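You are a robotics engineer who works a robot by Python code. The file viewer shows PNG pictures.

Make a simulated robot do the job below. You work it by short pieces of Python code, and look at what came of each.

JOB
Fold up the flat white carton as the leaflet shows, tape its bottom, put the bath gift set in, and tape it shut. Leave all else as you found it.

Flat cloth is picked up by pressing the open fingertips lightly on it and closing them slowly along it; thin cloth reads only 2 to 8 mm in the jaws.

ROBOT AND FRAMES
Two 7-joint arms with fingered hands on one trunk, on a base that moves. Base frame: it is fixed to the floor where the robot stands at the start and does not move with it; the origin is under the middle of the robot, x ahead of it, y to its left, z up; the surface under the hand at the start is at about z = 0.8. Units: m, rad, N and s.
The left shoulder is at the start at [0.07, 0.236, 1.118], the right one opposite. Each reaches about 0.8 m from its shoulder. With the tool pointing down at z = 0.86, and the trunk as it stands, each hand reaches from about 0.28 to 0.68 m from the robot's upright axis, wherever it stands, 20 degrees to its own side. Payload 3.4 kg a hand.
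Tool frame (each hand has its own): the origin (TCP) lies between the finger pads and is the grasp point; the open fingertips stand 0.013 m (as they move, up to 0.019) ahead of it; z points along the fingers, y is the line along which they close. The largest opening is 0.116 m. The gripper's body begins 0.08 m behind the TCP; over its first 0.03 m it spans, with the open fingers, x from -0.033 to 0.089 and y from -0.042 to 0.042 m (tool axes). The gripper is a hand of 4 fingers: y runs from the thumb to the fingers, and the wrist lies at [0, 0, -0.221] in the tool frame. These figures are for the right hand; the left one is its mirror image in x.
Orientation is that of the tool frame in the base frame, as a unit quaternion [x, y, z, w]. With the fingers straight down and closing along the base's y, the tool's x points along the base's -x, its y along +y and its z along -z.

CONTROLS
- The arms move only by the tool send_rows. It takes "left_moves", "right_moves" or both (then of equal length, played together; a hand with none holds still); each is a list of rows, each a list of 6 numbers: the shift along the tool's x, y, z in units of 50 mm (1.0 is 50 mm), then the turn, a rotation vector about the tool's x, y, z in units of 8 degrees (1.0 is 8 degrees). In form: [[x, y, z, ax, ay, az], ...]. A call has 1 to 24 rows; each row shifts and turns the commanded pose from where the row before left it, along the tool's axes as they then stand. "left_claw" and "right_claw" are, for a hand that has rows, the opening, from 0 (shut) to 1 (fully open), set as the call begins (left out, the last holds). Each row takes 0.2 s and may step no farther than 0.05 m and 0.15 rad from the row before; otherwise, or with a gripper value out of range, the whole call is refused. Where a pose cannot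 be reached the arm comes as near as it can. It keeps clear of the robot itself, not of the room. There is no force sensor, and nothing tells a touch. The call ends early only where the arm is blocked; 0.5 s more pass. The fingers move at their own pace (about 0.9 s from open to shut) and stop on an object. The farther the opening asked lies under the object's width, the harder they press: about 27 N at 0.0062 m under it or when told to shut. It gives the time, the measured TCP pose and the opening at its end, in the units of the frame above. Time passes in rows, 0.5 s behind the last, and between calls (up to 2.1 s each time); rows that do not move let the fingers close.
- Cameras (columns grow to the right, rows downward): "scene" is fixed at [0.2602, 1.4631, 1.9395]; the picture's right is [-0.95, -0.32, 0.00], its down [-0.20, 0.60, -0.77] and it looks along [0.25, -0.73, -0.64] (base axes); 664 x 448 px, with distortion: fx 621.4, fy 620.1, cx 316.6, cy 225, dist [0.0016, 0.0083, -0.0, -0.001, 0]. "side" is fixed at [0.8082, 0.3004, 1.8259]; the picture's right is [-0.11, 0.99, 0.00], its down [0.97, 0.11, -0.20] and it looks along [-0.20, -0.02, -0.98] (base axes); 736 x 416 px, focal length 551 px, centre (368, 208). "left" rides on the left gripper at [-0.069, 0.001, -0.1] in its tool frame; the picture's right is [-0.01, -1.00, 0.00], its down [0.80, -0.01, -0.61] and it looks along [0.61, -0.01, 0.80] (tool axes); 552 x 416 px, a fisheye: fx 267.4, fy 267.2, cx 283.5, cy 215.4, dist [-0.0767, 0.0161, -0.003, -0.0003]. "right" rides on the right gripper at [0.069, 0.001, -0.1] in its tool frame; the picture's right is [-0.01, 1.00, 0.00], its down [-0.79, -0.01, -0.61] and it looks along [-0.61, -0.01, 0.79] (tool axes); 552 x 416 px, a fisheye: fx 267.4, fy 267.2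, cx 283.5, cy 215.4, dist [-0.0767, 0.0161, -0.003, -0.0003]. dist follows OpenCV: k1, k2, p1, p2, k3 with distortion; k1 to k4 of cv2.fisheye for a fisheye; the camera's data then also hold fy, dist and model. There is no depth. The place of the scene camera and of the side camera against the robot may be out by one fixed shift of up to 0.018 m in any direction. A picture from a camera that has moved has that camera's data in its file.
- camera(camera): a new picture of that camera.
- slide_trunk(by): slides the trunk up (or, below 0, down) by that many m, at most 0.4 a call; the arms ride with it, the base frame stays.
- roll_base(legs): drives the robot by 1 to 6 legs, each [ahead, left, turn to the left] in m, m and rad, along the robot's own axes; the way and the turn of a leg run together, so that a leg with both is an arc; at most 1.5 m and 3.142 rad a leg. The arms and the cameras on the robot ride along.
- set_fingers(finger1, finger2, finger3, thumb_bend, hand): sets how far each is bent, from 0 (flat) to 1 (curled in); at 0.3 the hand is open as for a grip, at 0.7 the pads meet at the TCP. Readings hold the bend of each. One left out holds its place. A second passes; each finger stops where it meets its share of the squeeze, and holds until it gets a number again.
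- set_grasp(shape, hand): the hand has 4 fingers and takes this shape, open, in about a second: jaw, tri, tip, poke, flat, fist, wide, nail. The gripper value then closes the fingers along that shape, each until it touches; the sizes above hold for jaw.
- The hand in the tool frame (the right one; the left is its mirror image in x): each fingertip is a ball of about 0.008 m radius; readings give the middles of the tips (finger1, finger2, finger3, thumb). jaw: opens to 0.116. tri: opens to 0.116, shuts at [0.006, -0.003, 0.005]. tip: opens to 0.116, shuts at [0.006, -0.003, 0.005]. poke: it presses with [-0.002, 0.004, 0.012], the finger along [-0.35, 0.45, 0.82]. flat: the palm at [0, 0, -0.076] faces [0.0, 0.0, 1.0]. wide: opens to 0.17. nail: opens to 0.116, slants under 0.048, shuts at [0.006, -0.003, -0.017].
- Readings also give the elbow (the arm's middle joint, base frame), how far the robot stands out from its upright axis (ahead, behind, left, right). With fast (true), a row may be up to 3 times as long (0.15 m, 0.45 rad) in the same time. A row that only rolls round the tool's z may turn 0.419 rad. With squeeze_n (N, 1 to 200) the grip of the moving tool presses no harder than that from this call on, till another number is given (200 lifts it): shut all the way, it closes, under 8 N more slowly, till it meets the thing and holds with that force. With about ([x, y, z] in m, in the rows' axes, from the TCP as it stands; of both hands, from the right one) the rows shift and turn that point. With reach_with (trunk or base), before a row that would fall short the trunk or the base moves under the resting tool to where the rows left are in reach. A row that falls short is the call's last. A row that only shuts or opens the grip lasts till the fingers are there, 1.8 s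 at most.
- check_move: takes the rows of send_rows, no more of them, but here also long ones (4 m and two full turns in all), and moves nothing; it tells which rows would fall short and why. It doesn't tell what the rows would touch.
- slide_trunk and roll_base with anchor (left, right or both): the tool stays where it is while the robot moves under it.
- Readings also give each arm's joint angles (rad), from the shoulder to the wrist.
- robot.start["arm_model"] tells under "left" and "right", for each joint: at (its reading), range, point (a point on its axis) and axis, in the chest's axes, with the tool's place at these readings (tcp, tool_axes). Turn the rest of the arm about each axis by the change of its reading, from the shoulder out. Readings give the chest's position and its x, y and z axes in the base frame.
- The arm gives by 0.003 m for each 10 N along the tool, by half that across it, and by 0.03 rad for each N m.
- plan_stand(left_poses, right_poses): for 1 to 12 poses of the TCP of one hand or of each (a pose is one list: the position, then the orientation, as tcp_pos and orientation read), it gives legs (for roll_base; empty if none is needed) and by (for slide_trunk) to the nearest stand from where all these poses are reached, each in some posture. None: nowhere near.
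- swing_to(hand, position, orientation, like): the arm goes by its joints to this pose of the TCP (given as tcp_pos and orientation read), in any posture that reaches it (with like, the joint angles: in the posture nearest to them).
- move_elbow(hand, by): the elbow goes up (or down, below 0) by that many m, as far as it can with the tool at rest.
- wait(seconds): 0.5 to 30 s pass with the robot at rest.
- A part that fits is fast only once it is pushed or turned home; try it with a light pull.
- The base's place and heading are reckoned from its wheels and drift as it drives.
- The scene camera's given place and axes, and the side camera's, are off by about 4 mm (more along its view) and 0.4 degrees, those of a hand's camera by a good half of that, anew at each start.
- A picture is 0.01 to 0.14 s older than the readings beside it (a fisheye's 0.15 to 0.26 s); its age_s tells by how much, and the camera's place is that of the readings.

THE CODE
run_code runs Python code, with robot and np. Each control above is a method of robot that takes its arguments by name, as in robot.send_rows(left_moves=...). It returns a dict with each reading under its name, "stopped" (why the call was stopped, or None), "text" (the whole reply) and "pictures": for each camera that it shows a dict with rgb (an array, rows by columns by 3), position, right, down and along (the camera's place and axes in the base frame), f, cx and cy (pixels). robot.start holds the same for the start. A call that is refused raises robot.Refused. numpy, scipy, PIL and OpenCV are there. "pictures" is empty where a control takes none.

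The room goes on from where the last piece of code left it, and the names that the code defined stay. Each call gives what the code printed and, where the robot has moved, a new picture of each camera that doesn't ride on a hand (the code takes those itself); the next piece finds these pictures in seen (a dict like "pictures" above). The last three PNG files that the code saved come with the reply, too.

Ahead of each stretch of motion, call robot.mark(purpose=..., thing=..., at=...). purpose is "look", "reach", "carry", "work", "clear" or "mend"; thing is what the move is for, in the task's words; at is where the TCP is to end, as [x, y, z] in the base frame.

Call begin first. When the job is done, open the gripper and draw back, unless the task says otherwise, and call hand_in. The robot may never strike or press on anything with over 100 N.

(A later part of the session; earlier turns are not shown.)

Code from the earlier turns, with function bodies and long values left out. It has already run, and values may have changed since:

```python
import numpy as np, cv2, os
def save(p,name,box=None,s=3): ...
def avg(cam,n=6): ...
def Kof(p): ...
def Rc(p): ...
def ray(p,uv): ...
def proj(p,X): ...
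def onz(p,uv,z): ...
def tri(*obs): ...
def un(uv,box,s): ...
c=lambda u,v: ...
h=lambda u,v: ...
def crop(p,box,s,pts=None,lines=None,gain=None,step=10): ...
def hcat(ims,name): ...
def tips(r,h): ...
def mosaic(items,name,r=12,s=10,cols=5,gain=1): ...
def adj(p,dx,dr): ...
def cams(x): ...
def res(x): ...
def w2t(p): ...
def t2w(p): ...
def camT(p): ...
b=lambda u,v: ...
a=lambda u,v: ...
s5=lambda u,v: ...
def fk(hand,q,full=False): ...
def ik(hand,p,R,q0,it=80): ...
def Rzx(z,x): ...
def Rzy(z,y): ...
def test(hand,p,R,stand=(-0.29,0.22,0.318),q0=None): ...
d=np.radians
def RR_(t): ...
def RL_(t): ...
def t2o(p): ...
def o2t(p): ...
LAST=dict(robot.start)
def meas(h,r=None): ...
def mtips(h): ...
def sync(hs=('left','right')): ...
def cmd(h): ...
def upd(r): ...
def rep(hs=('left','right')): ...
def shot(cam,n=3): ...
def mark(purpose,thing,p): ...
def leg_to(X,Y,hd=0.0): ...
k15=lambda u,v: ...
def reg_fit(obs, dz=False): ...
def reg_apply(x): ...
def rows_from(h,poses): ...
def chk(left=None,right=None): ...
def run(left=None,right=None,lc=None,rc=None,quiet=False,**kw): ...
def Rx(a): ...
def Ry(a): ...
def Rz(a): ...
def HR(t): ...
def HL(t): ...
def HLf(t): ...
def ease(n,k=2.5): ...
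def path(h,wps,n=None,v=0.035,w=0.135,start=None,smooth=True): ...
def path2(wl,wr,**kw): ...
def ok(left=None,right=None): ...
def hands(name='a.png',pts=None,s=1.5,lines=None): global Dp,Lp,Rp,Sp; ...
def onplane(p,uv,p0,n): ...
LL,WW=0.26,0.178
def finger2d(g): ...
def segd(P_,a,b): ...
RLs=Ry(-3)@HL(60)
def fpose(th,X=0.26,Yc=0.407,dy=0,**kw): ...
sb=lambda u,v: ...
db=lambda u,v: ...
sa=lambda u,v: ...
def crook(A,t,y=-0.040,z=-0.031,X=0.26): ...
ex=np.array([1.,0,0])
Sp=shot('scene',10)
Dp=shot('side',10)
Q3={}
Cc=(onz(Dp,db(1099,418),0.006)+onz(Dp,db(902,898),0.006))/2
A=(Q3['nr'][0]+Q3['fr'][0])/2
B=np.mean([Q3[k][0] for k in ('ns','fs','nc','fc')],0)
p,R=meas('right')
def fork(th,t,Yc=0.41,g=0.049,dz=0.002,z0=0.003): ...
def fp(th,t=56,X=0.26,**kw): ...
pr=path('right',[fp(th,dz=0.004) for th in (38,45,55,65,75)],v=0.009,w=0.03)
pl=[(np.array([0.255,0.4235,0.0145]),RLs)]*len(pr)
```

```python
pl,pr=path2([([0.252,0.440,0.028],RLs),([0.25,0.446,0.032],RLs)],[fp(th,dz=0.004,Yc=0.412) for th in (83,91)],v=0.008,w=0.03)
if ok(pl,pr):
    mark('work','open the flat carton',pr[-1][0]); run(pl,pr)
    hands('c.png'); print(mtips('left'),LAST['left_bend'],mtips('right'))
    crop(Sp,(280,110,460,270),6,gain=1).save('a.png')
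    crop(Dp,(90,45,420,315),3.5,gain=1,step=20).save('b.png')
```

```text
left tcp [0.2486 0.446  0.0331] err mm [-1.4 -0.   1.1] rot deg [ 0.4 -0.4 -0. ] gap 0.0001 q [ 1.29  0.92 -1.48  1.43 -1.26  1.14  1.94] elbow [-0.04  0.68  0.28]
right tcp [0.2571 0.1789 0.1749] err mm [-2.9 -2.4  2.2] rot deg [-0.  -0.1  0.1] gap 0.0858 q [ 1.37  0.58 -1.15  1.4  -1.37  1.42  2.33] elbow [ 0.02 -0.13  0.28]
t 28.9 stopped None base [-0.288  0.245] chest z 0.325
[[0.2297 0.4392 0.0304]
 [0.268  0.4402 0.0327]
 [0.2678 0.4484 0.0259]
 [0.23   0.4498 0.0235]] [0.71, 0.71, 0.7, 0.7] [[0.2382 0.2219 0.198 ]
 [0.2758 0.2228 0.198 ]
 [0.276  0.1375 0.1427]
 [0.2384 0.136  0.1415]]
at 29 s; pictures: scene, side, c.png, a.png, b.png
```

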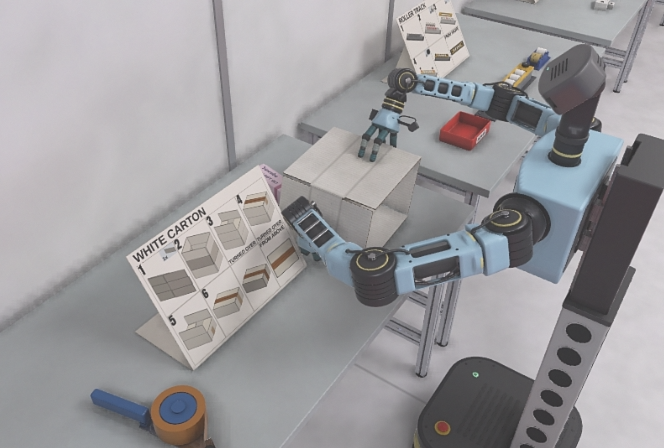

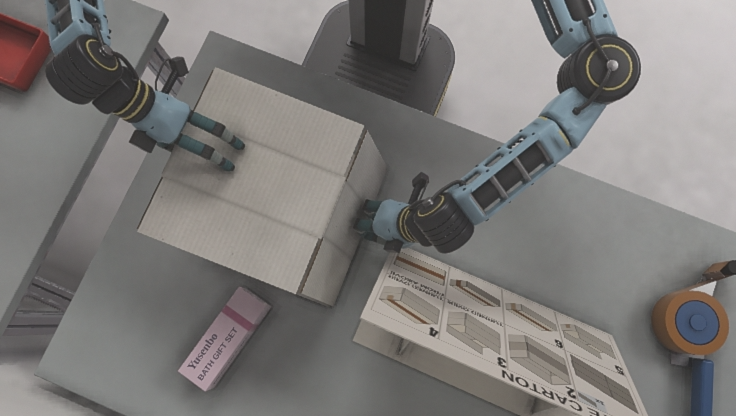

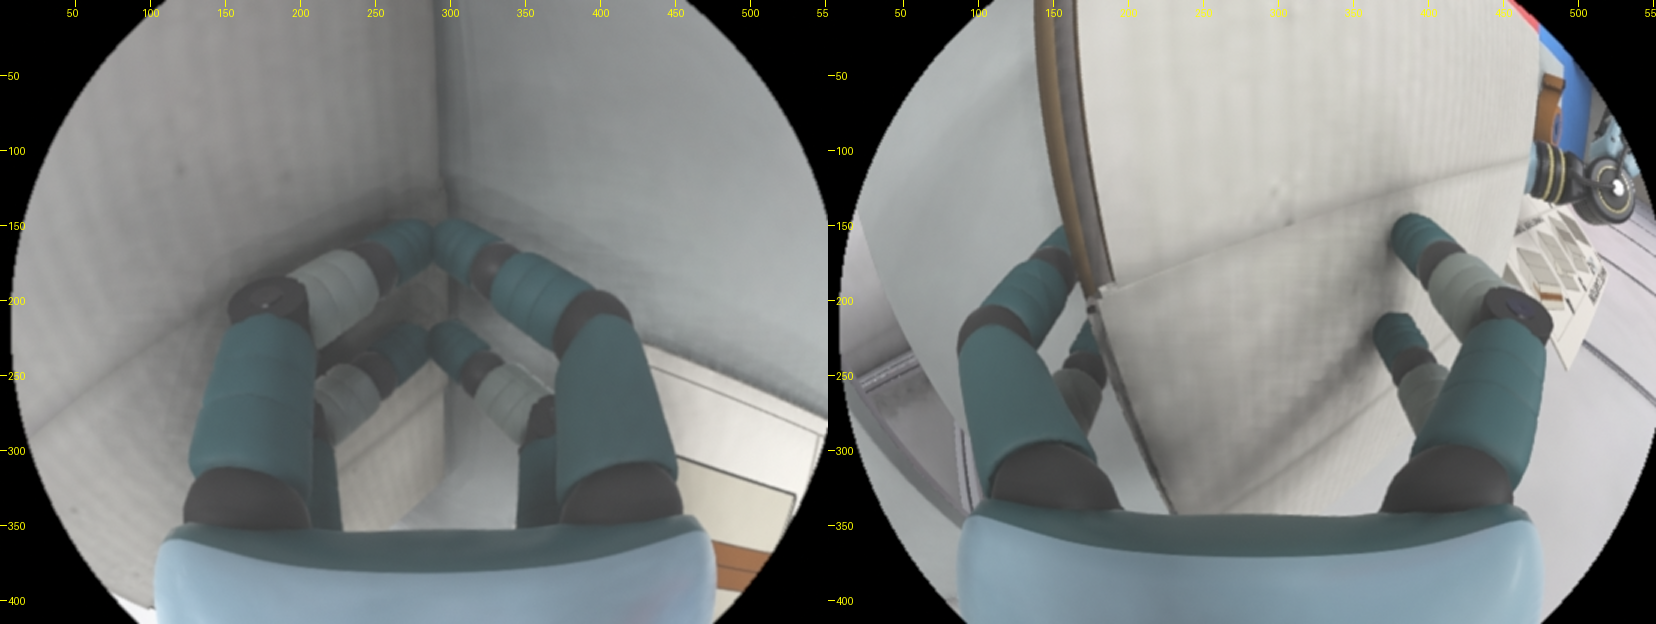

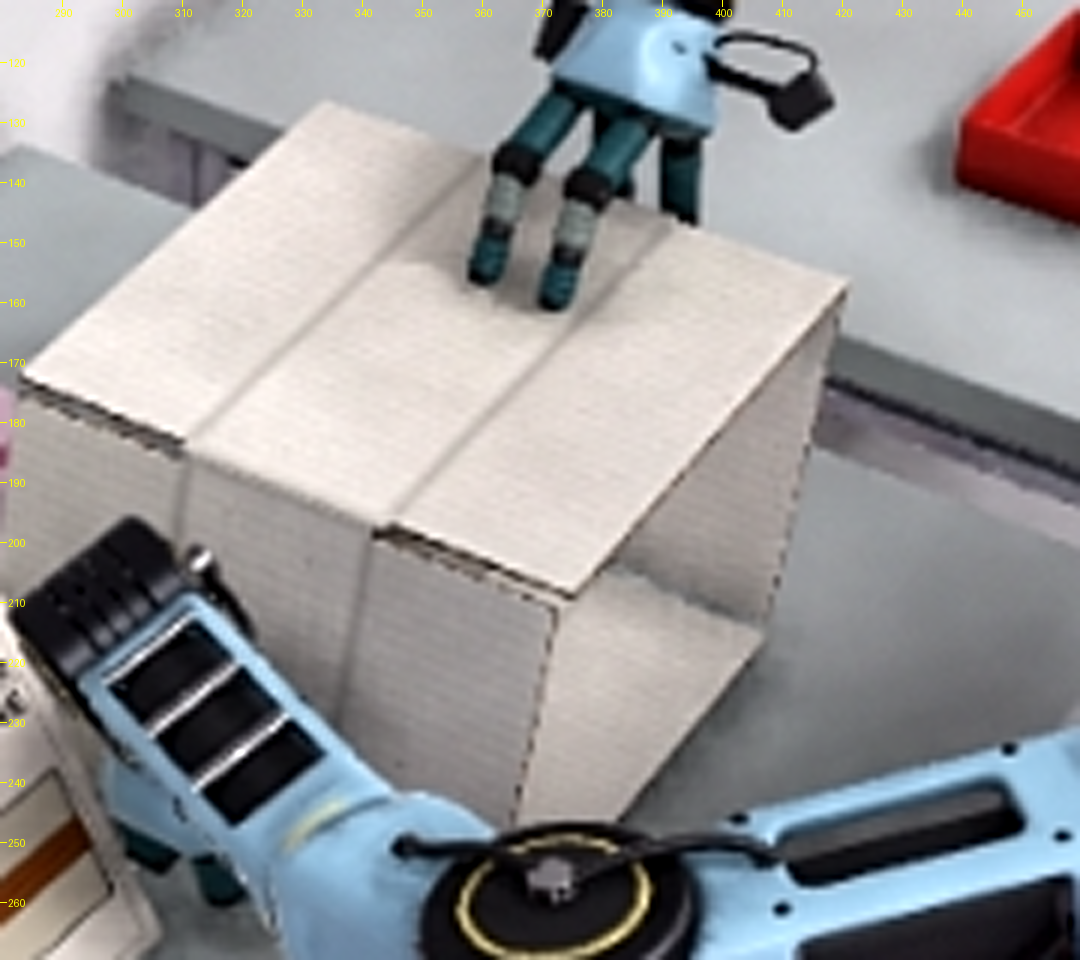

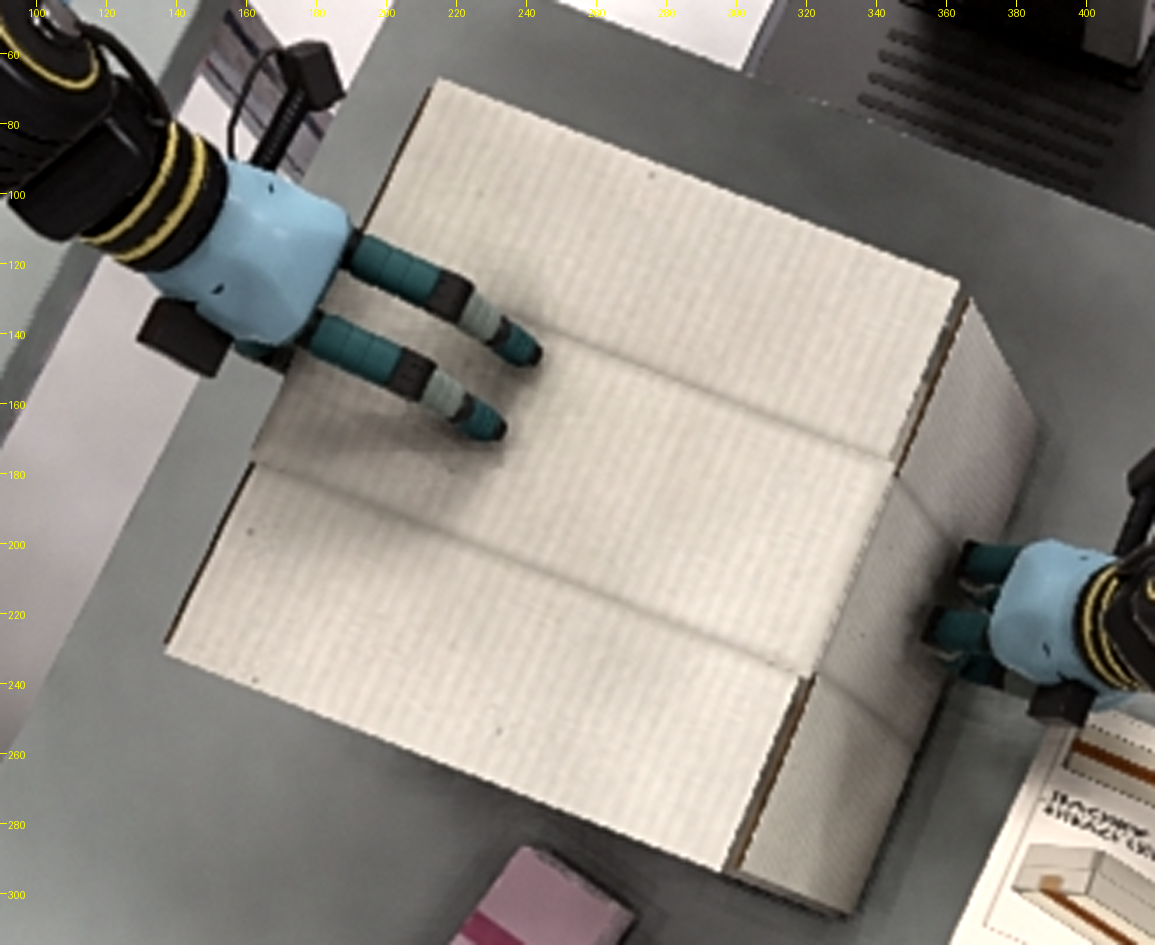

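```python
db=lambda u,v:un((u,v),(90,45),3.5)
for n,(s_,d_) in dict(nr=((851,281),(441,77)),fr=((328,100),(166,652)),nl=((570,597),(960,284)),fl=((18,372),(720,873)),nc=((384,526),(893,462)),fc=((186,441),(808,678))).items():
    print(n,tri((Sp,sb(*s_)),(Dp,db(*d_))))
print('C near',onz(Dp,db(1040,428),0.004),'C far',onz(Dp,db(850,912),0.004),'D near',onz(Sp,sb(764,635),0.003))
print('short flap top', tri((Sp,sb(556,612)),(Dp,db(972,300))))
```

```text
nr (array([0.133, 0.133, 0.198]), array([0.0007, 0.0007]))
fr (array([0.4169, 0.137 , 0.1972]), array([0.0001, 0.0001]))
nl (array([0.1288, 0.3868, 0.1792]), array([0.0008, 0.0008]))
fl (array([0.4127, 0.3925, 0.1818]), array([0.0001, 0.0001]))
nc (array([0.2178, 0.3911, 0.1799]), array([0.0008, 0.0008]))
fc (array([0.3208, 0.3937, 0.1826]), array([0.0008, 0.0008]))
C near [0.1294 0.4327 0.004 ] C far [0.4069 0.4385 0.004 ] D near [0.1432 0.1584 0.003 ]
short flap top (array([0.1317, 0.3937, 0.1741]), array([0.0002, 0.0002]))
at 29 s; pictures: none, as the robot has not moved
```

```python
w=[fp(th,t=t,dz=-0.002,Yc=yc,g=0.051) for th,yc,t in ((84,0.424,56),(91,0.411,54),(100,0.399,52),(110,0.386,50))]
print([x[0] for x in w])
pl,pr=path2([([0.25,0.441,0.02],RLs)],w,v=0.007,w=0.03)
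if ok(pl,pr):
    mark('work','open the flat carton',pr[-1][0]); run(pl,pr)
    hands('c.png'); print(mtips('left'),LAST['left_bend'],mtips('right'))
    crop(Sp,(260,110,440,270),6,gain=1).save('a.png')
    crop(Dp,(90,45,420,315),3.5,gain=1,step=20).save('b.png')
```

```text
[array([0.26  , 0.179 , 0.1647]), array([0.26  , 0.1807, 0.164 ]), array([0.26  , 0.1865, 0.1598]), array([0.26  , 0.1905, 0.1503])]
left tcp [0.249  0.4478 0.0267] err mm [-1.   6.8  6.7] rot deg [-0.6 -0.6  0.3] gap 0.0001 q [ 1.27  0.91 -1.47  1.4  -1.24  1.12  1.91] elbow [-0.04  0.68  0.27]
right tcp [0.2565 0.1831 0.162 ] err mm [-3.5 -7.4 11.7] rot deg [-1.2 -0.6 -0.1] gap 0.0863 q [ 1.3   0.6  -1.13  1.39 -1.34  1.35  2.28] elbow [ 0.01 -0.13  0.27]
t 31.0 stopped None base [-0.288  0.245] chest z 0.325
[[0.23   0.4422 0.0233]
 [0.2681 0.4444 0.0277]
 [0.2681 0.4502 0.0213]
 [0.2302 0.4505 0.0189]] [0.72, 0.73, 0.71, 0.7] [[0.2375 0.2252 0.1902]
 [0.2751 0.2259 0.1903]
 [0.2755 0.1433 0.1261]
 [0.2375 0.1421 0.1249]]
at 31 s; pictures: scene, side, c.png, a.png, b.png
```

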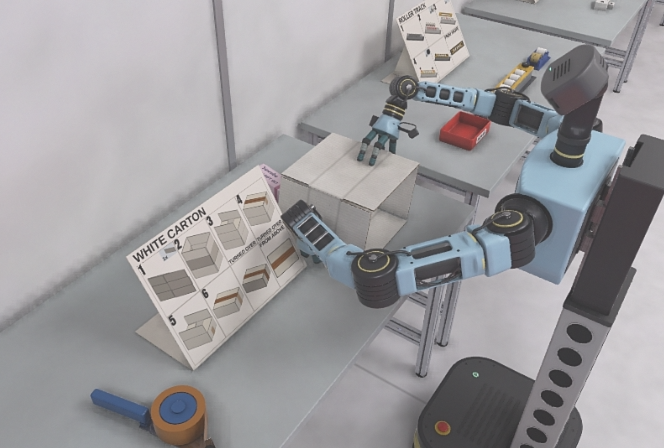

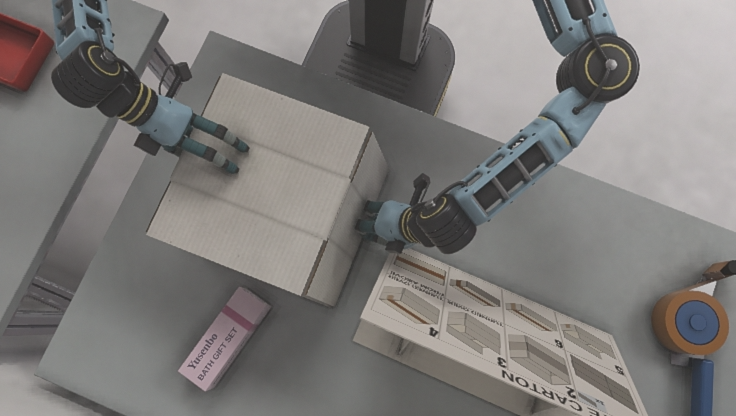

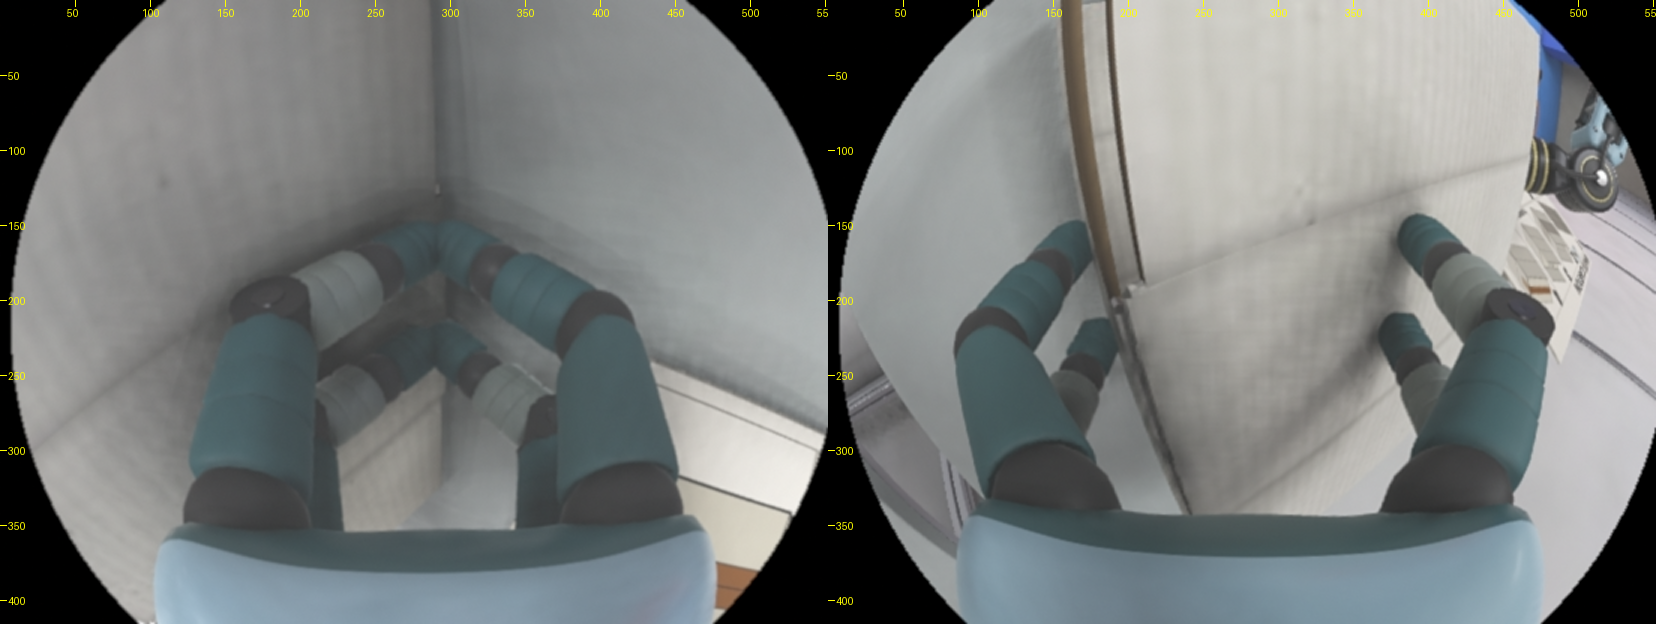

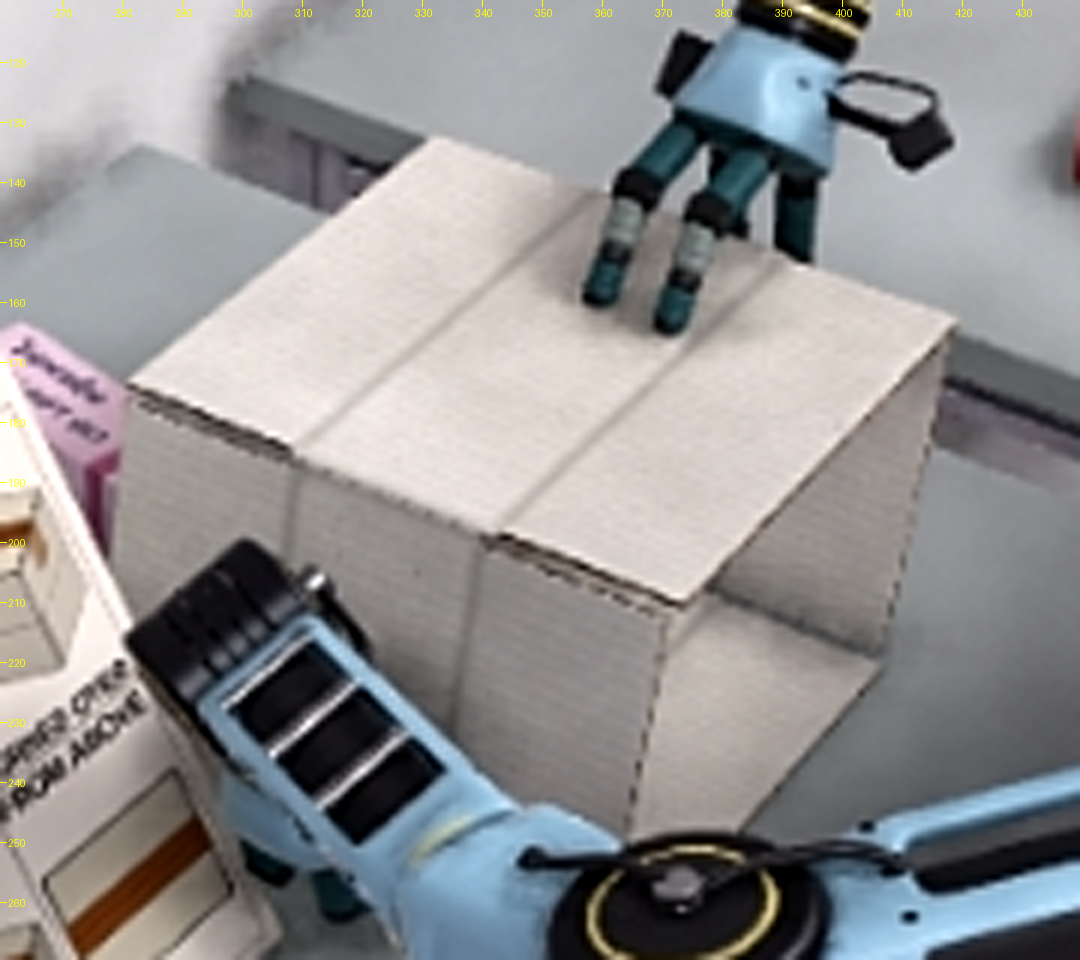

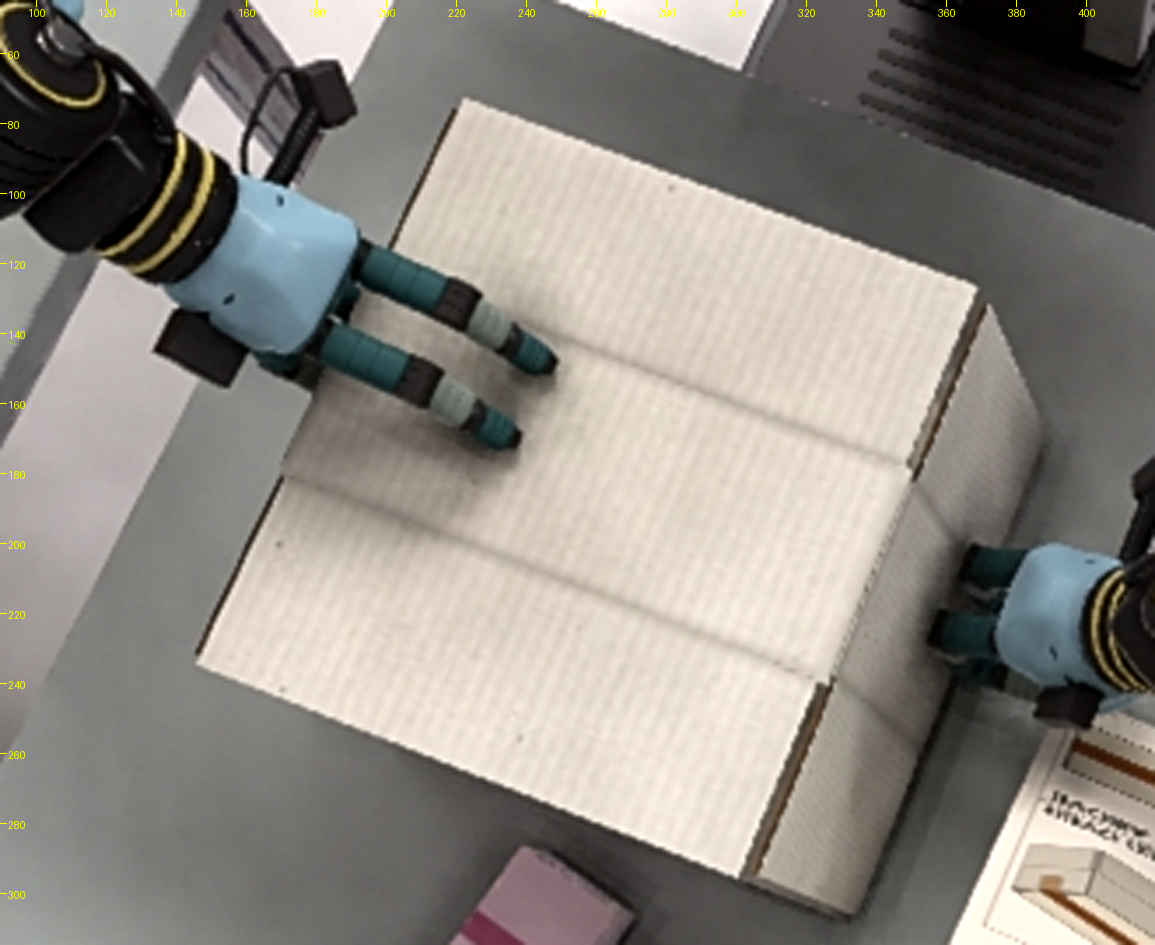

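```python
pl=path('left',[([0.25,0.447,0.027],RLs)],n=3)
pr=path('right',[([0.26,0.184,0.165],HR(50))],n=3)
pl2=path('left',[([0.25,0.43,0.028],RLs),([0.25,0.411,0.026],RLs)],n=9,start=pl[-1])
pr2=path('right',[([0.26,0.184,0.1655],HR(50)),([0.26,0.184,0.160],HR(50))],n=9,start=pr[-1])
pl+=pl2;pr+=pr2
if ok(pl,pr):
    mark('work','open the flat carton',pl[-1][0]); run(pl,pr)
    hands('c.png'); print(mtips('left'),LAST['left_bend'],mtips('right'))
    crop(Sp,(260,110,440,270),6,gain=1).save('a.png')
    crop(Dp,(90,45,420,315),3.5,gain=1,step=20).save('b.png')
```

```text
left tcp [0.2499 0.4106 0.0247] err mm [-0.1 -0.4 -1.3] rot deg [-0.  -0.   0.1] gap 0.0001 q [ 1.28  0.86 -1.49  1.45 -1.29  1.1   2.01] elbow [-0.03  0.67  0.27]
right tcp [0.2564 0.1852 0.1628] err mm [-3.6  1.2  2.8] rot deg [-0.2  0.   0.1] gap 0.0767 q [ 1.29  0.61 -1.12  1.41 -1.33  1.34  2.28] elbow [ 0.01 -0.13  0.27]
t 34.0 stopped None base [-0.288  0.245] chest z 0.325
[[0.2309 0.4051 0.0223]
 [0.2696 0.4063 0.0247]
 [0.269  0.4129 0.0192]
 [0.231  0.4135 0.0171]] [0.72, 0.73, 0.71, 0.7] [[0.2377 0.222  0.187 ]
 [0.275  0.2229 0.1877]
 [0.2749 0.1544 0.1302]
 [0.2374 0.1526 0.1286]]
at 34 s; pictures: scene, side, c.png, a.png, b.png
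```

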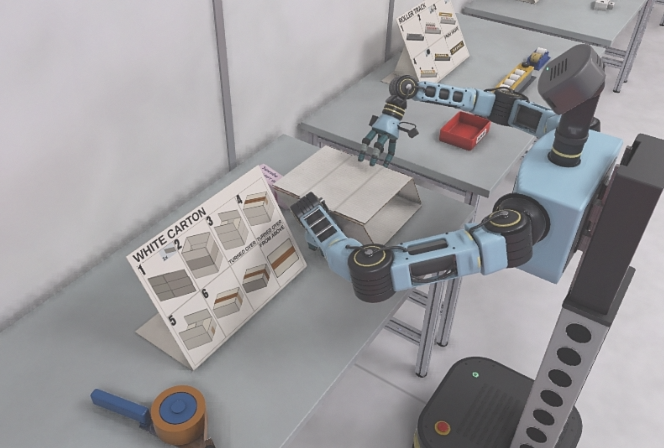

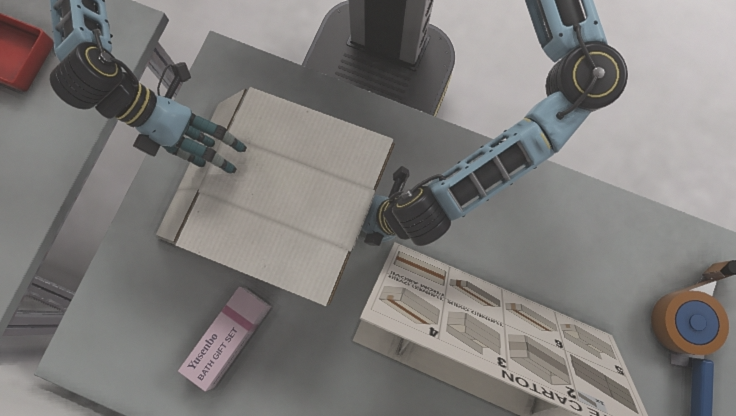

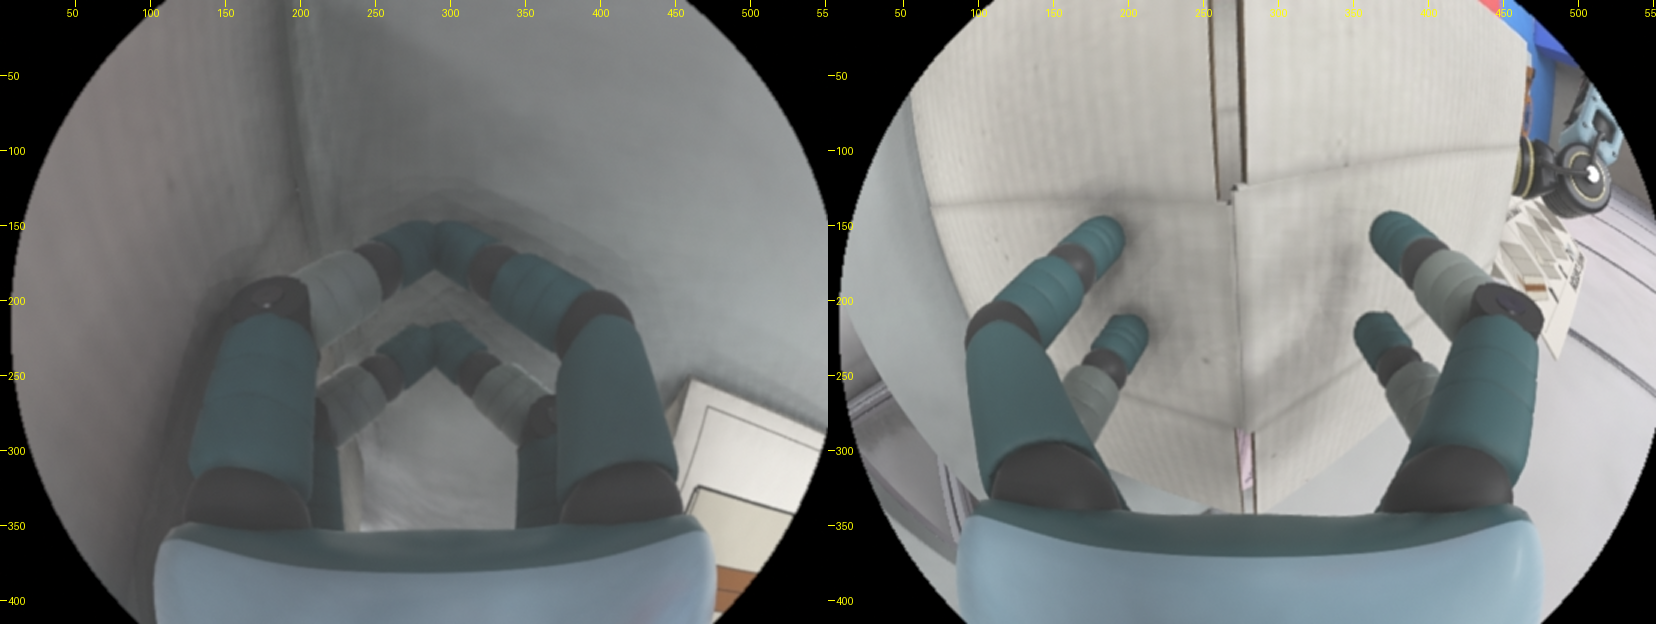

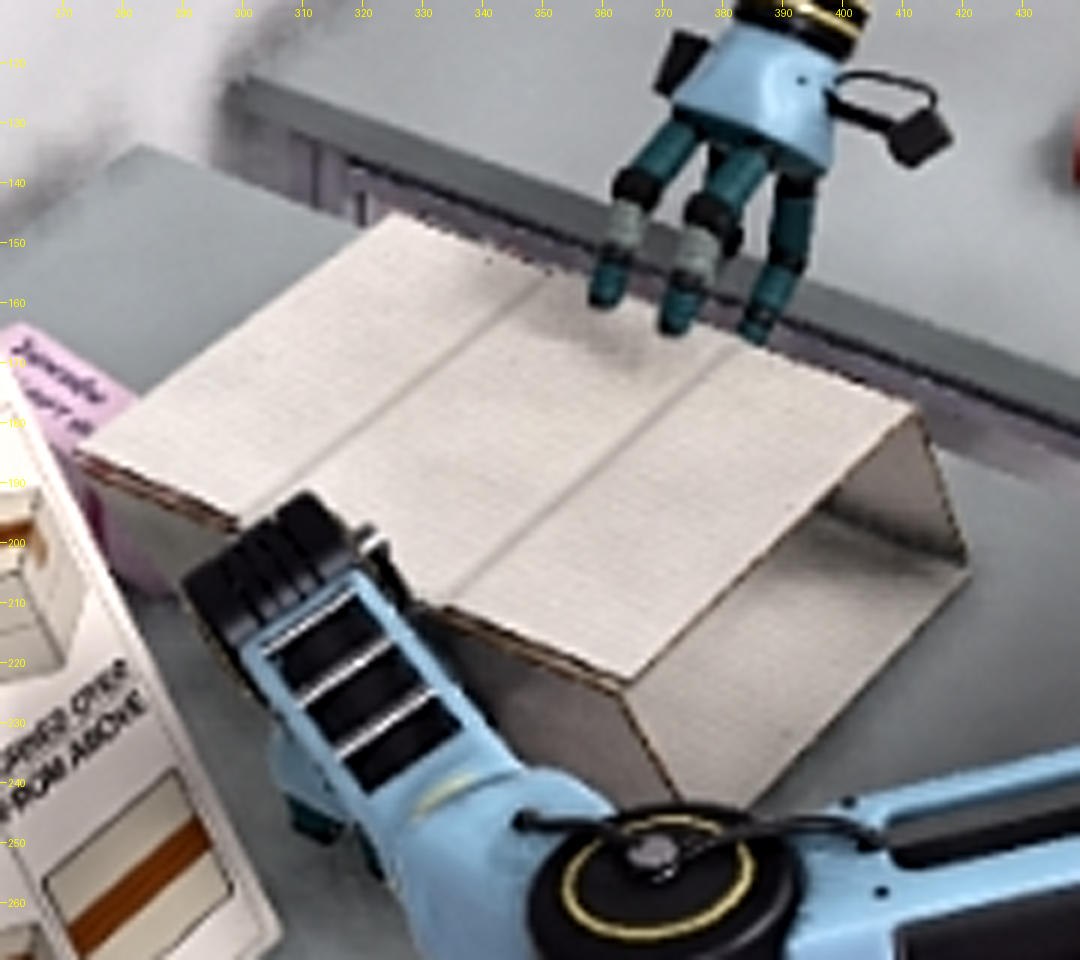

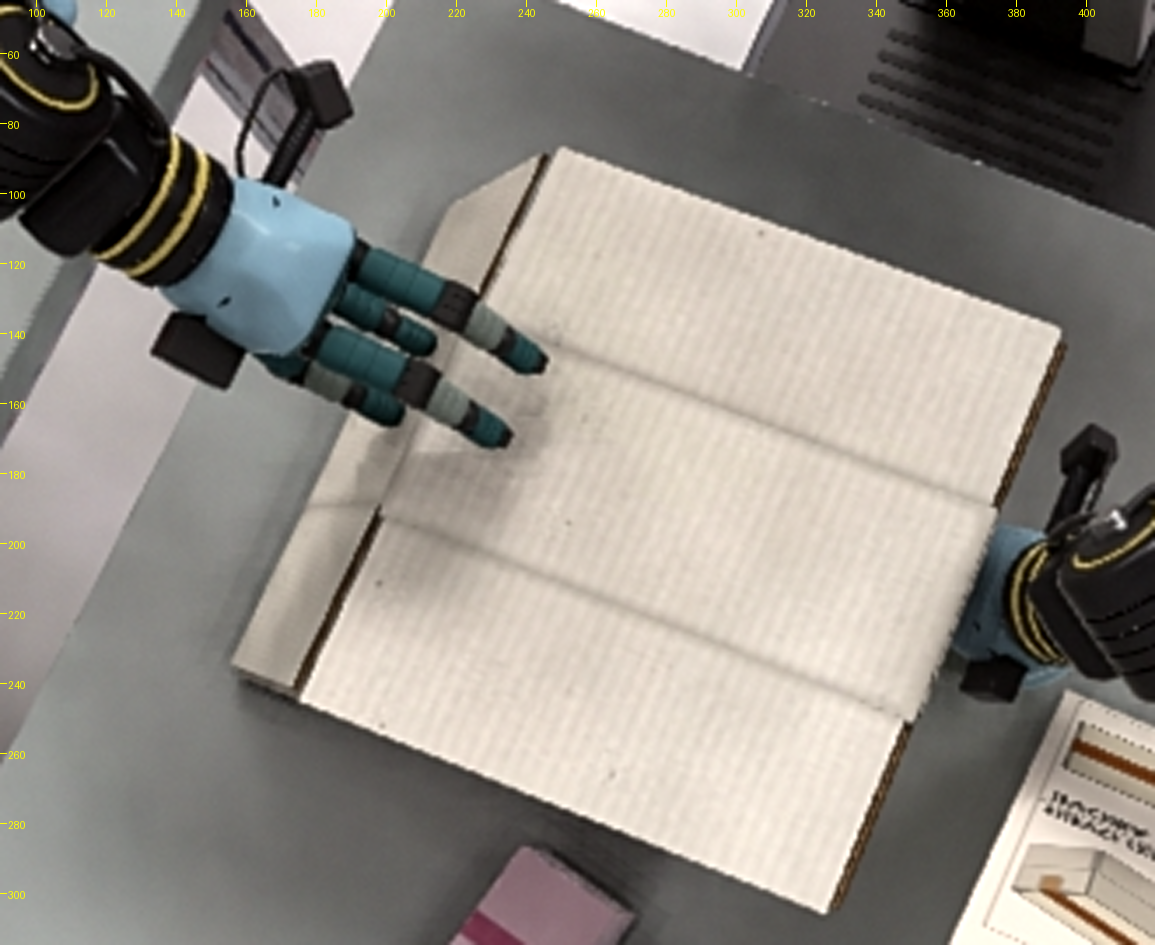

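```python
sb=lambda u,v:un((u,v),(260,110),6)
for n,(s_,d_) in dict(nr=((917,406),(562,146)),fr=((393,210),(302,701)),nl=((632,680),(1060,328)),fl=((78,450),(829,913)),nc=((445,605),(992,506))).items():
    print(n,tri((Sp,sb(*s_)),(Dp,db(*d_))))
print('D near',tri((Sp,sb(968,566)),(Dp,db(452,203))),'D far',onz(Dp,db(232,665),0.004))
print(mtips('right'))
```

```text
nr (array([0.1297, 0.1829, 0.1584]), array([0.0005, 0.0005]))
fr (array([0.4143, 0.187 , 0.1609]), array([0.0002, 0.0002]))
nl (array([0.1269, 0.4356, 0.1679]), array([0.0004, 0.0004]))
fl (array([0.4102, 0.4408, 0.1683]), array([0.0007, 0.0007]))
nc (array([0.2166, 0.4384, 0.1679]), array([0.0003, 0.0003]))
D near (array([0.1346, 0.083 , 0.0029]), array([0.0021, 0.0021])) D far [0.4124 0.0854 0.004 ]
[[0.2377 0.222  0.187 ]
 [0.275  0.2229 0.1877]
 [0.2749 0.1544 0.1302]
 [0.2374 0.1526 0.1286]]
at 34 s; pictures: none, as the robot has not moved
```

```python
w=[fp(th,t=50,dz=0.003,Yc=0.344,g=0.049) for th in (118,108,98,88)]
print([x[0] for x in w])
pr=path('right',w,v=0.012)
if ok(None,pr):
    mark('work','open the flat carton',pr[-1][0]); run(None,pr)
    hands('c.png'); print(mtips('right'))
    crop(Sp,(260,110,440,270),6,gain=1).save('a.png')
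    crop(Dp,(90,45,420,315),3.5,gain=1,step=20).save('b.png')
```

```text
[array([0.26  , 0.1636, 0.1465]), array([0.26  , 0.146 , 0.1586]), array([0.26  , 0.1252, 0.1656]), array([0.26  , 0.103 , 0.1672])]
right tcp [0.2586 0.1037 0.1679] err mm [-1.4  0.7  0.7] rot deg [0.  0.1 0.1] gap 0.082 q [ 1.27  0.77 -1.07  1.4  -1.25  1.43  2.14] elbow [-0.02 -0.17  0.27]
t 36.8 stopped None base [-0.288  0.245] chest z 0.325
[[0.2392 0.1437 0.1966]
 [0.2779 0.1445 0.1954]
 [0.2783 0.0687 0.1327]
 [0.2394 0.0691 0.1322]]
at 37 s; pictures: scene, side, c.png, a.png, b.png
```

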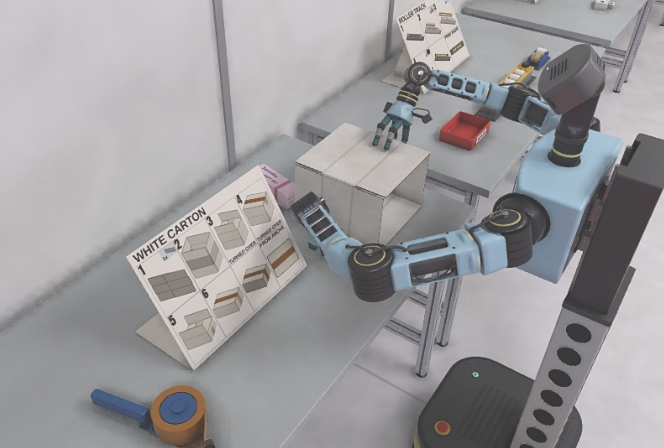

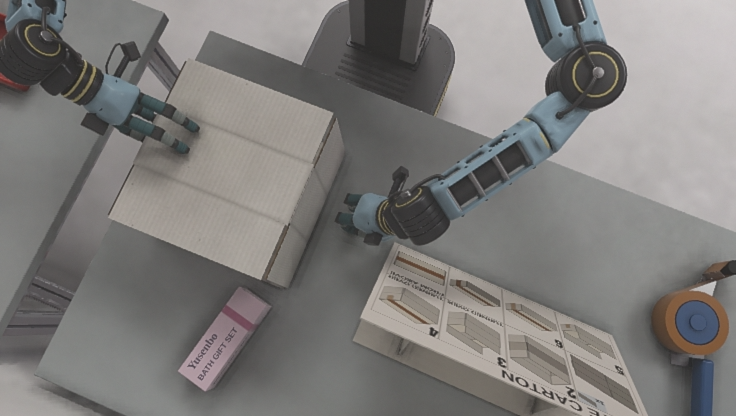

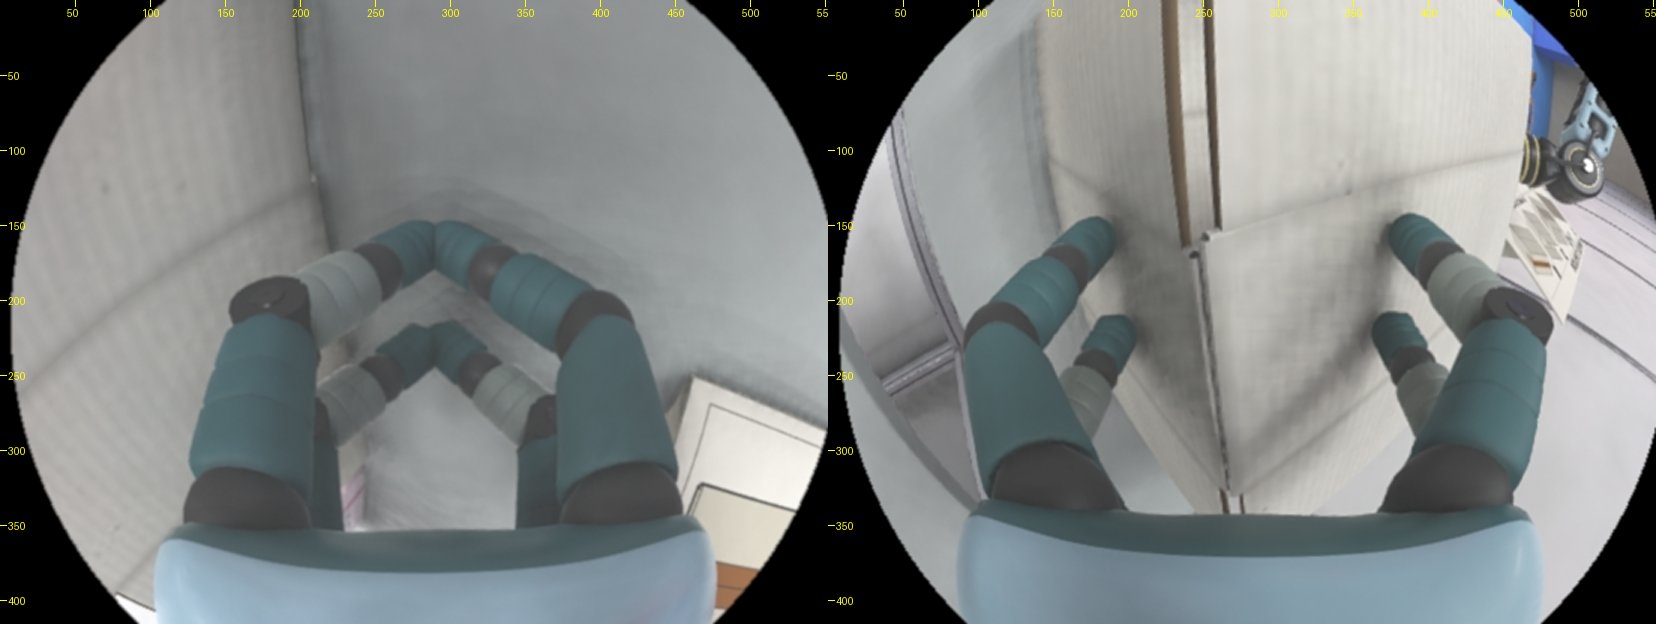

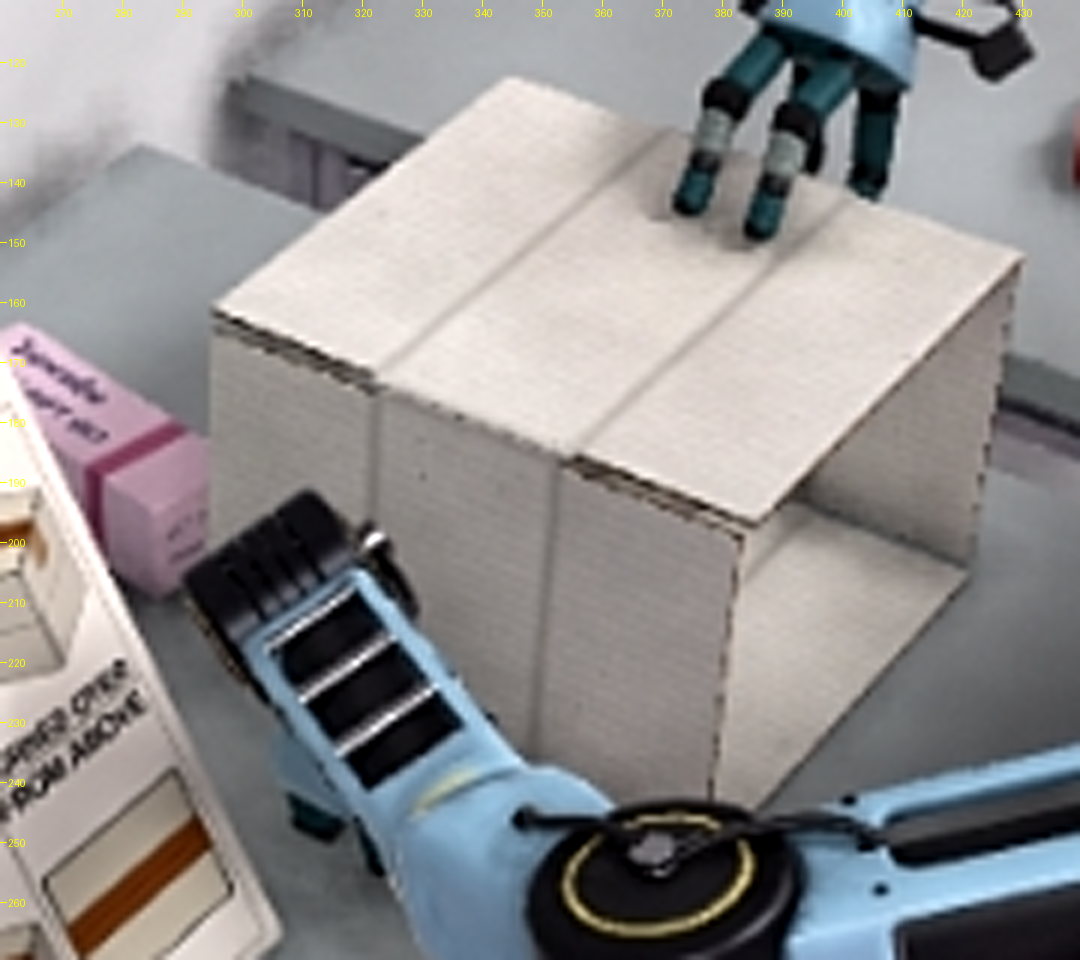

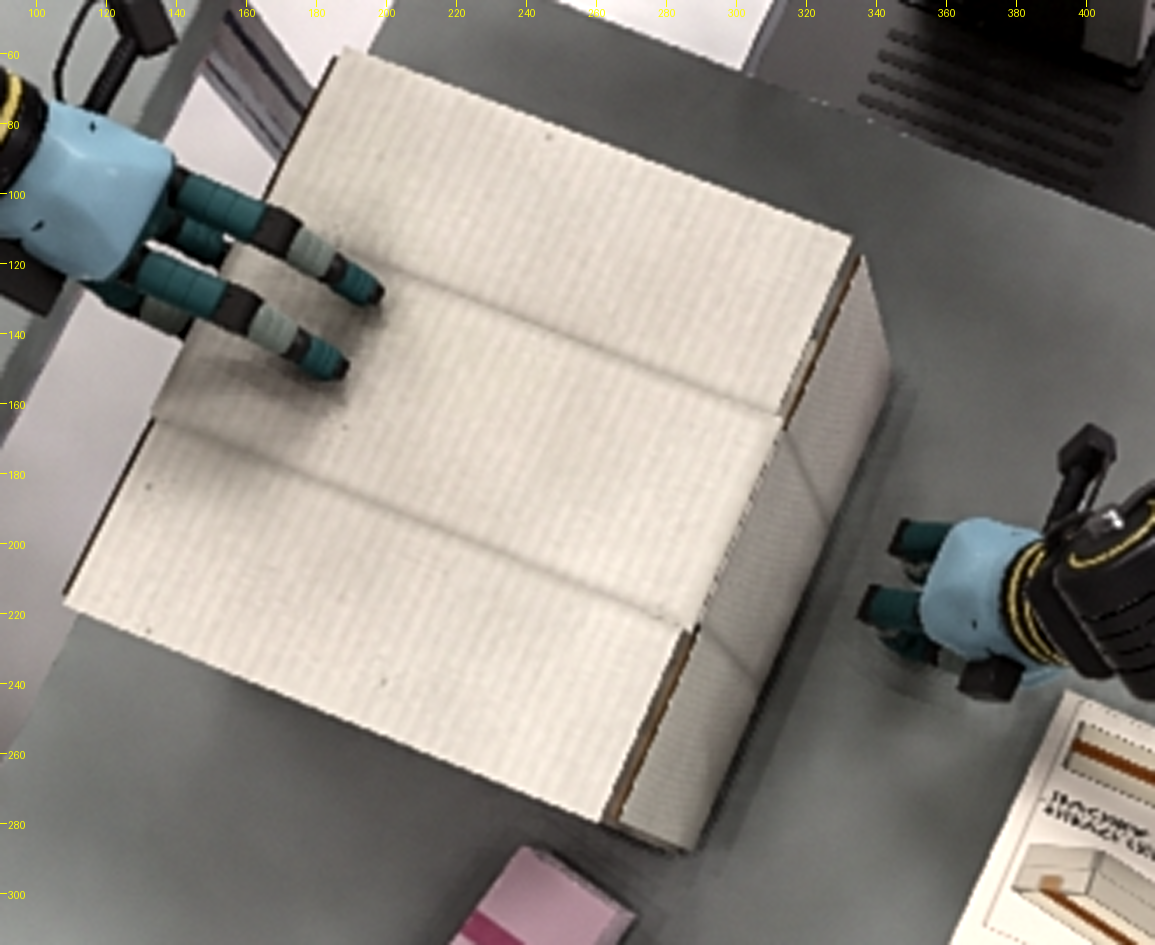

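```python
w=[fp(th,t=50,dz=0.005,Yc=0.344,g=0.049) for th in (78,66)]
pr=path('right',w,v=0.015)
if ok(None,pr):
    mark('clear','opened carton',pr[-1][0]); run(None,pr)
    hands('c.png'); print(mtips('right'))
    crop(Sp,(280,100,460,260),6,gain=1).save('a.png')
    crop(Dp,(50,35,380,305),3.5,gain=1,step=20).save('b.png')
```

```text
right tcp [0.2579 0.0561 0.1545] err mm [-2.1  1.1  0.6] rot deg [0.  0.1 0.1] gap 0.082 q [ 1.23  0.85 -1.05  1.36 -1.22  1.47  2.02] elbow [-0.03 -0.18  0.27]
t 38.3 stopped None base [-0.288  0.245] chest z 0.325
[[0.2385 0.0961 0.1832]
 [0.2772 0.0969 0.182 ]
 [0.2776 0.0211 0.1193]
 [0.2387 0.0215 0.1188]]
at 38 s; pictures: scene, side, c.png, a.png, b.png
```

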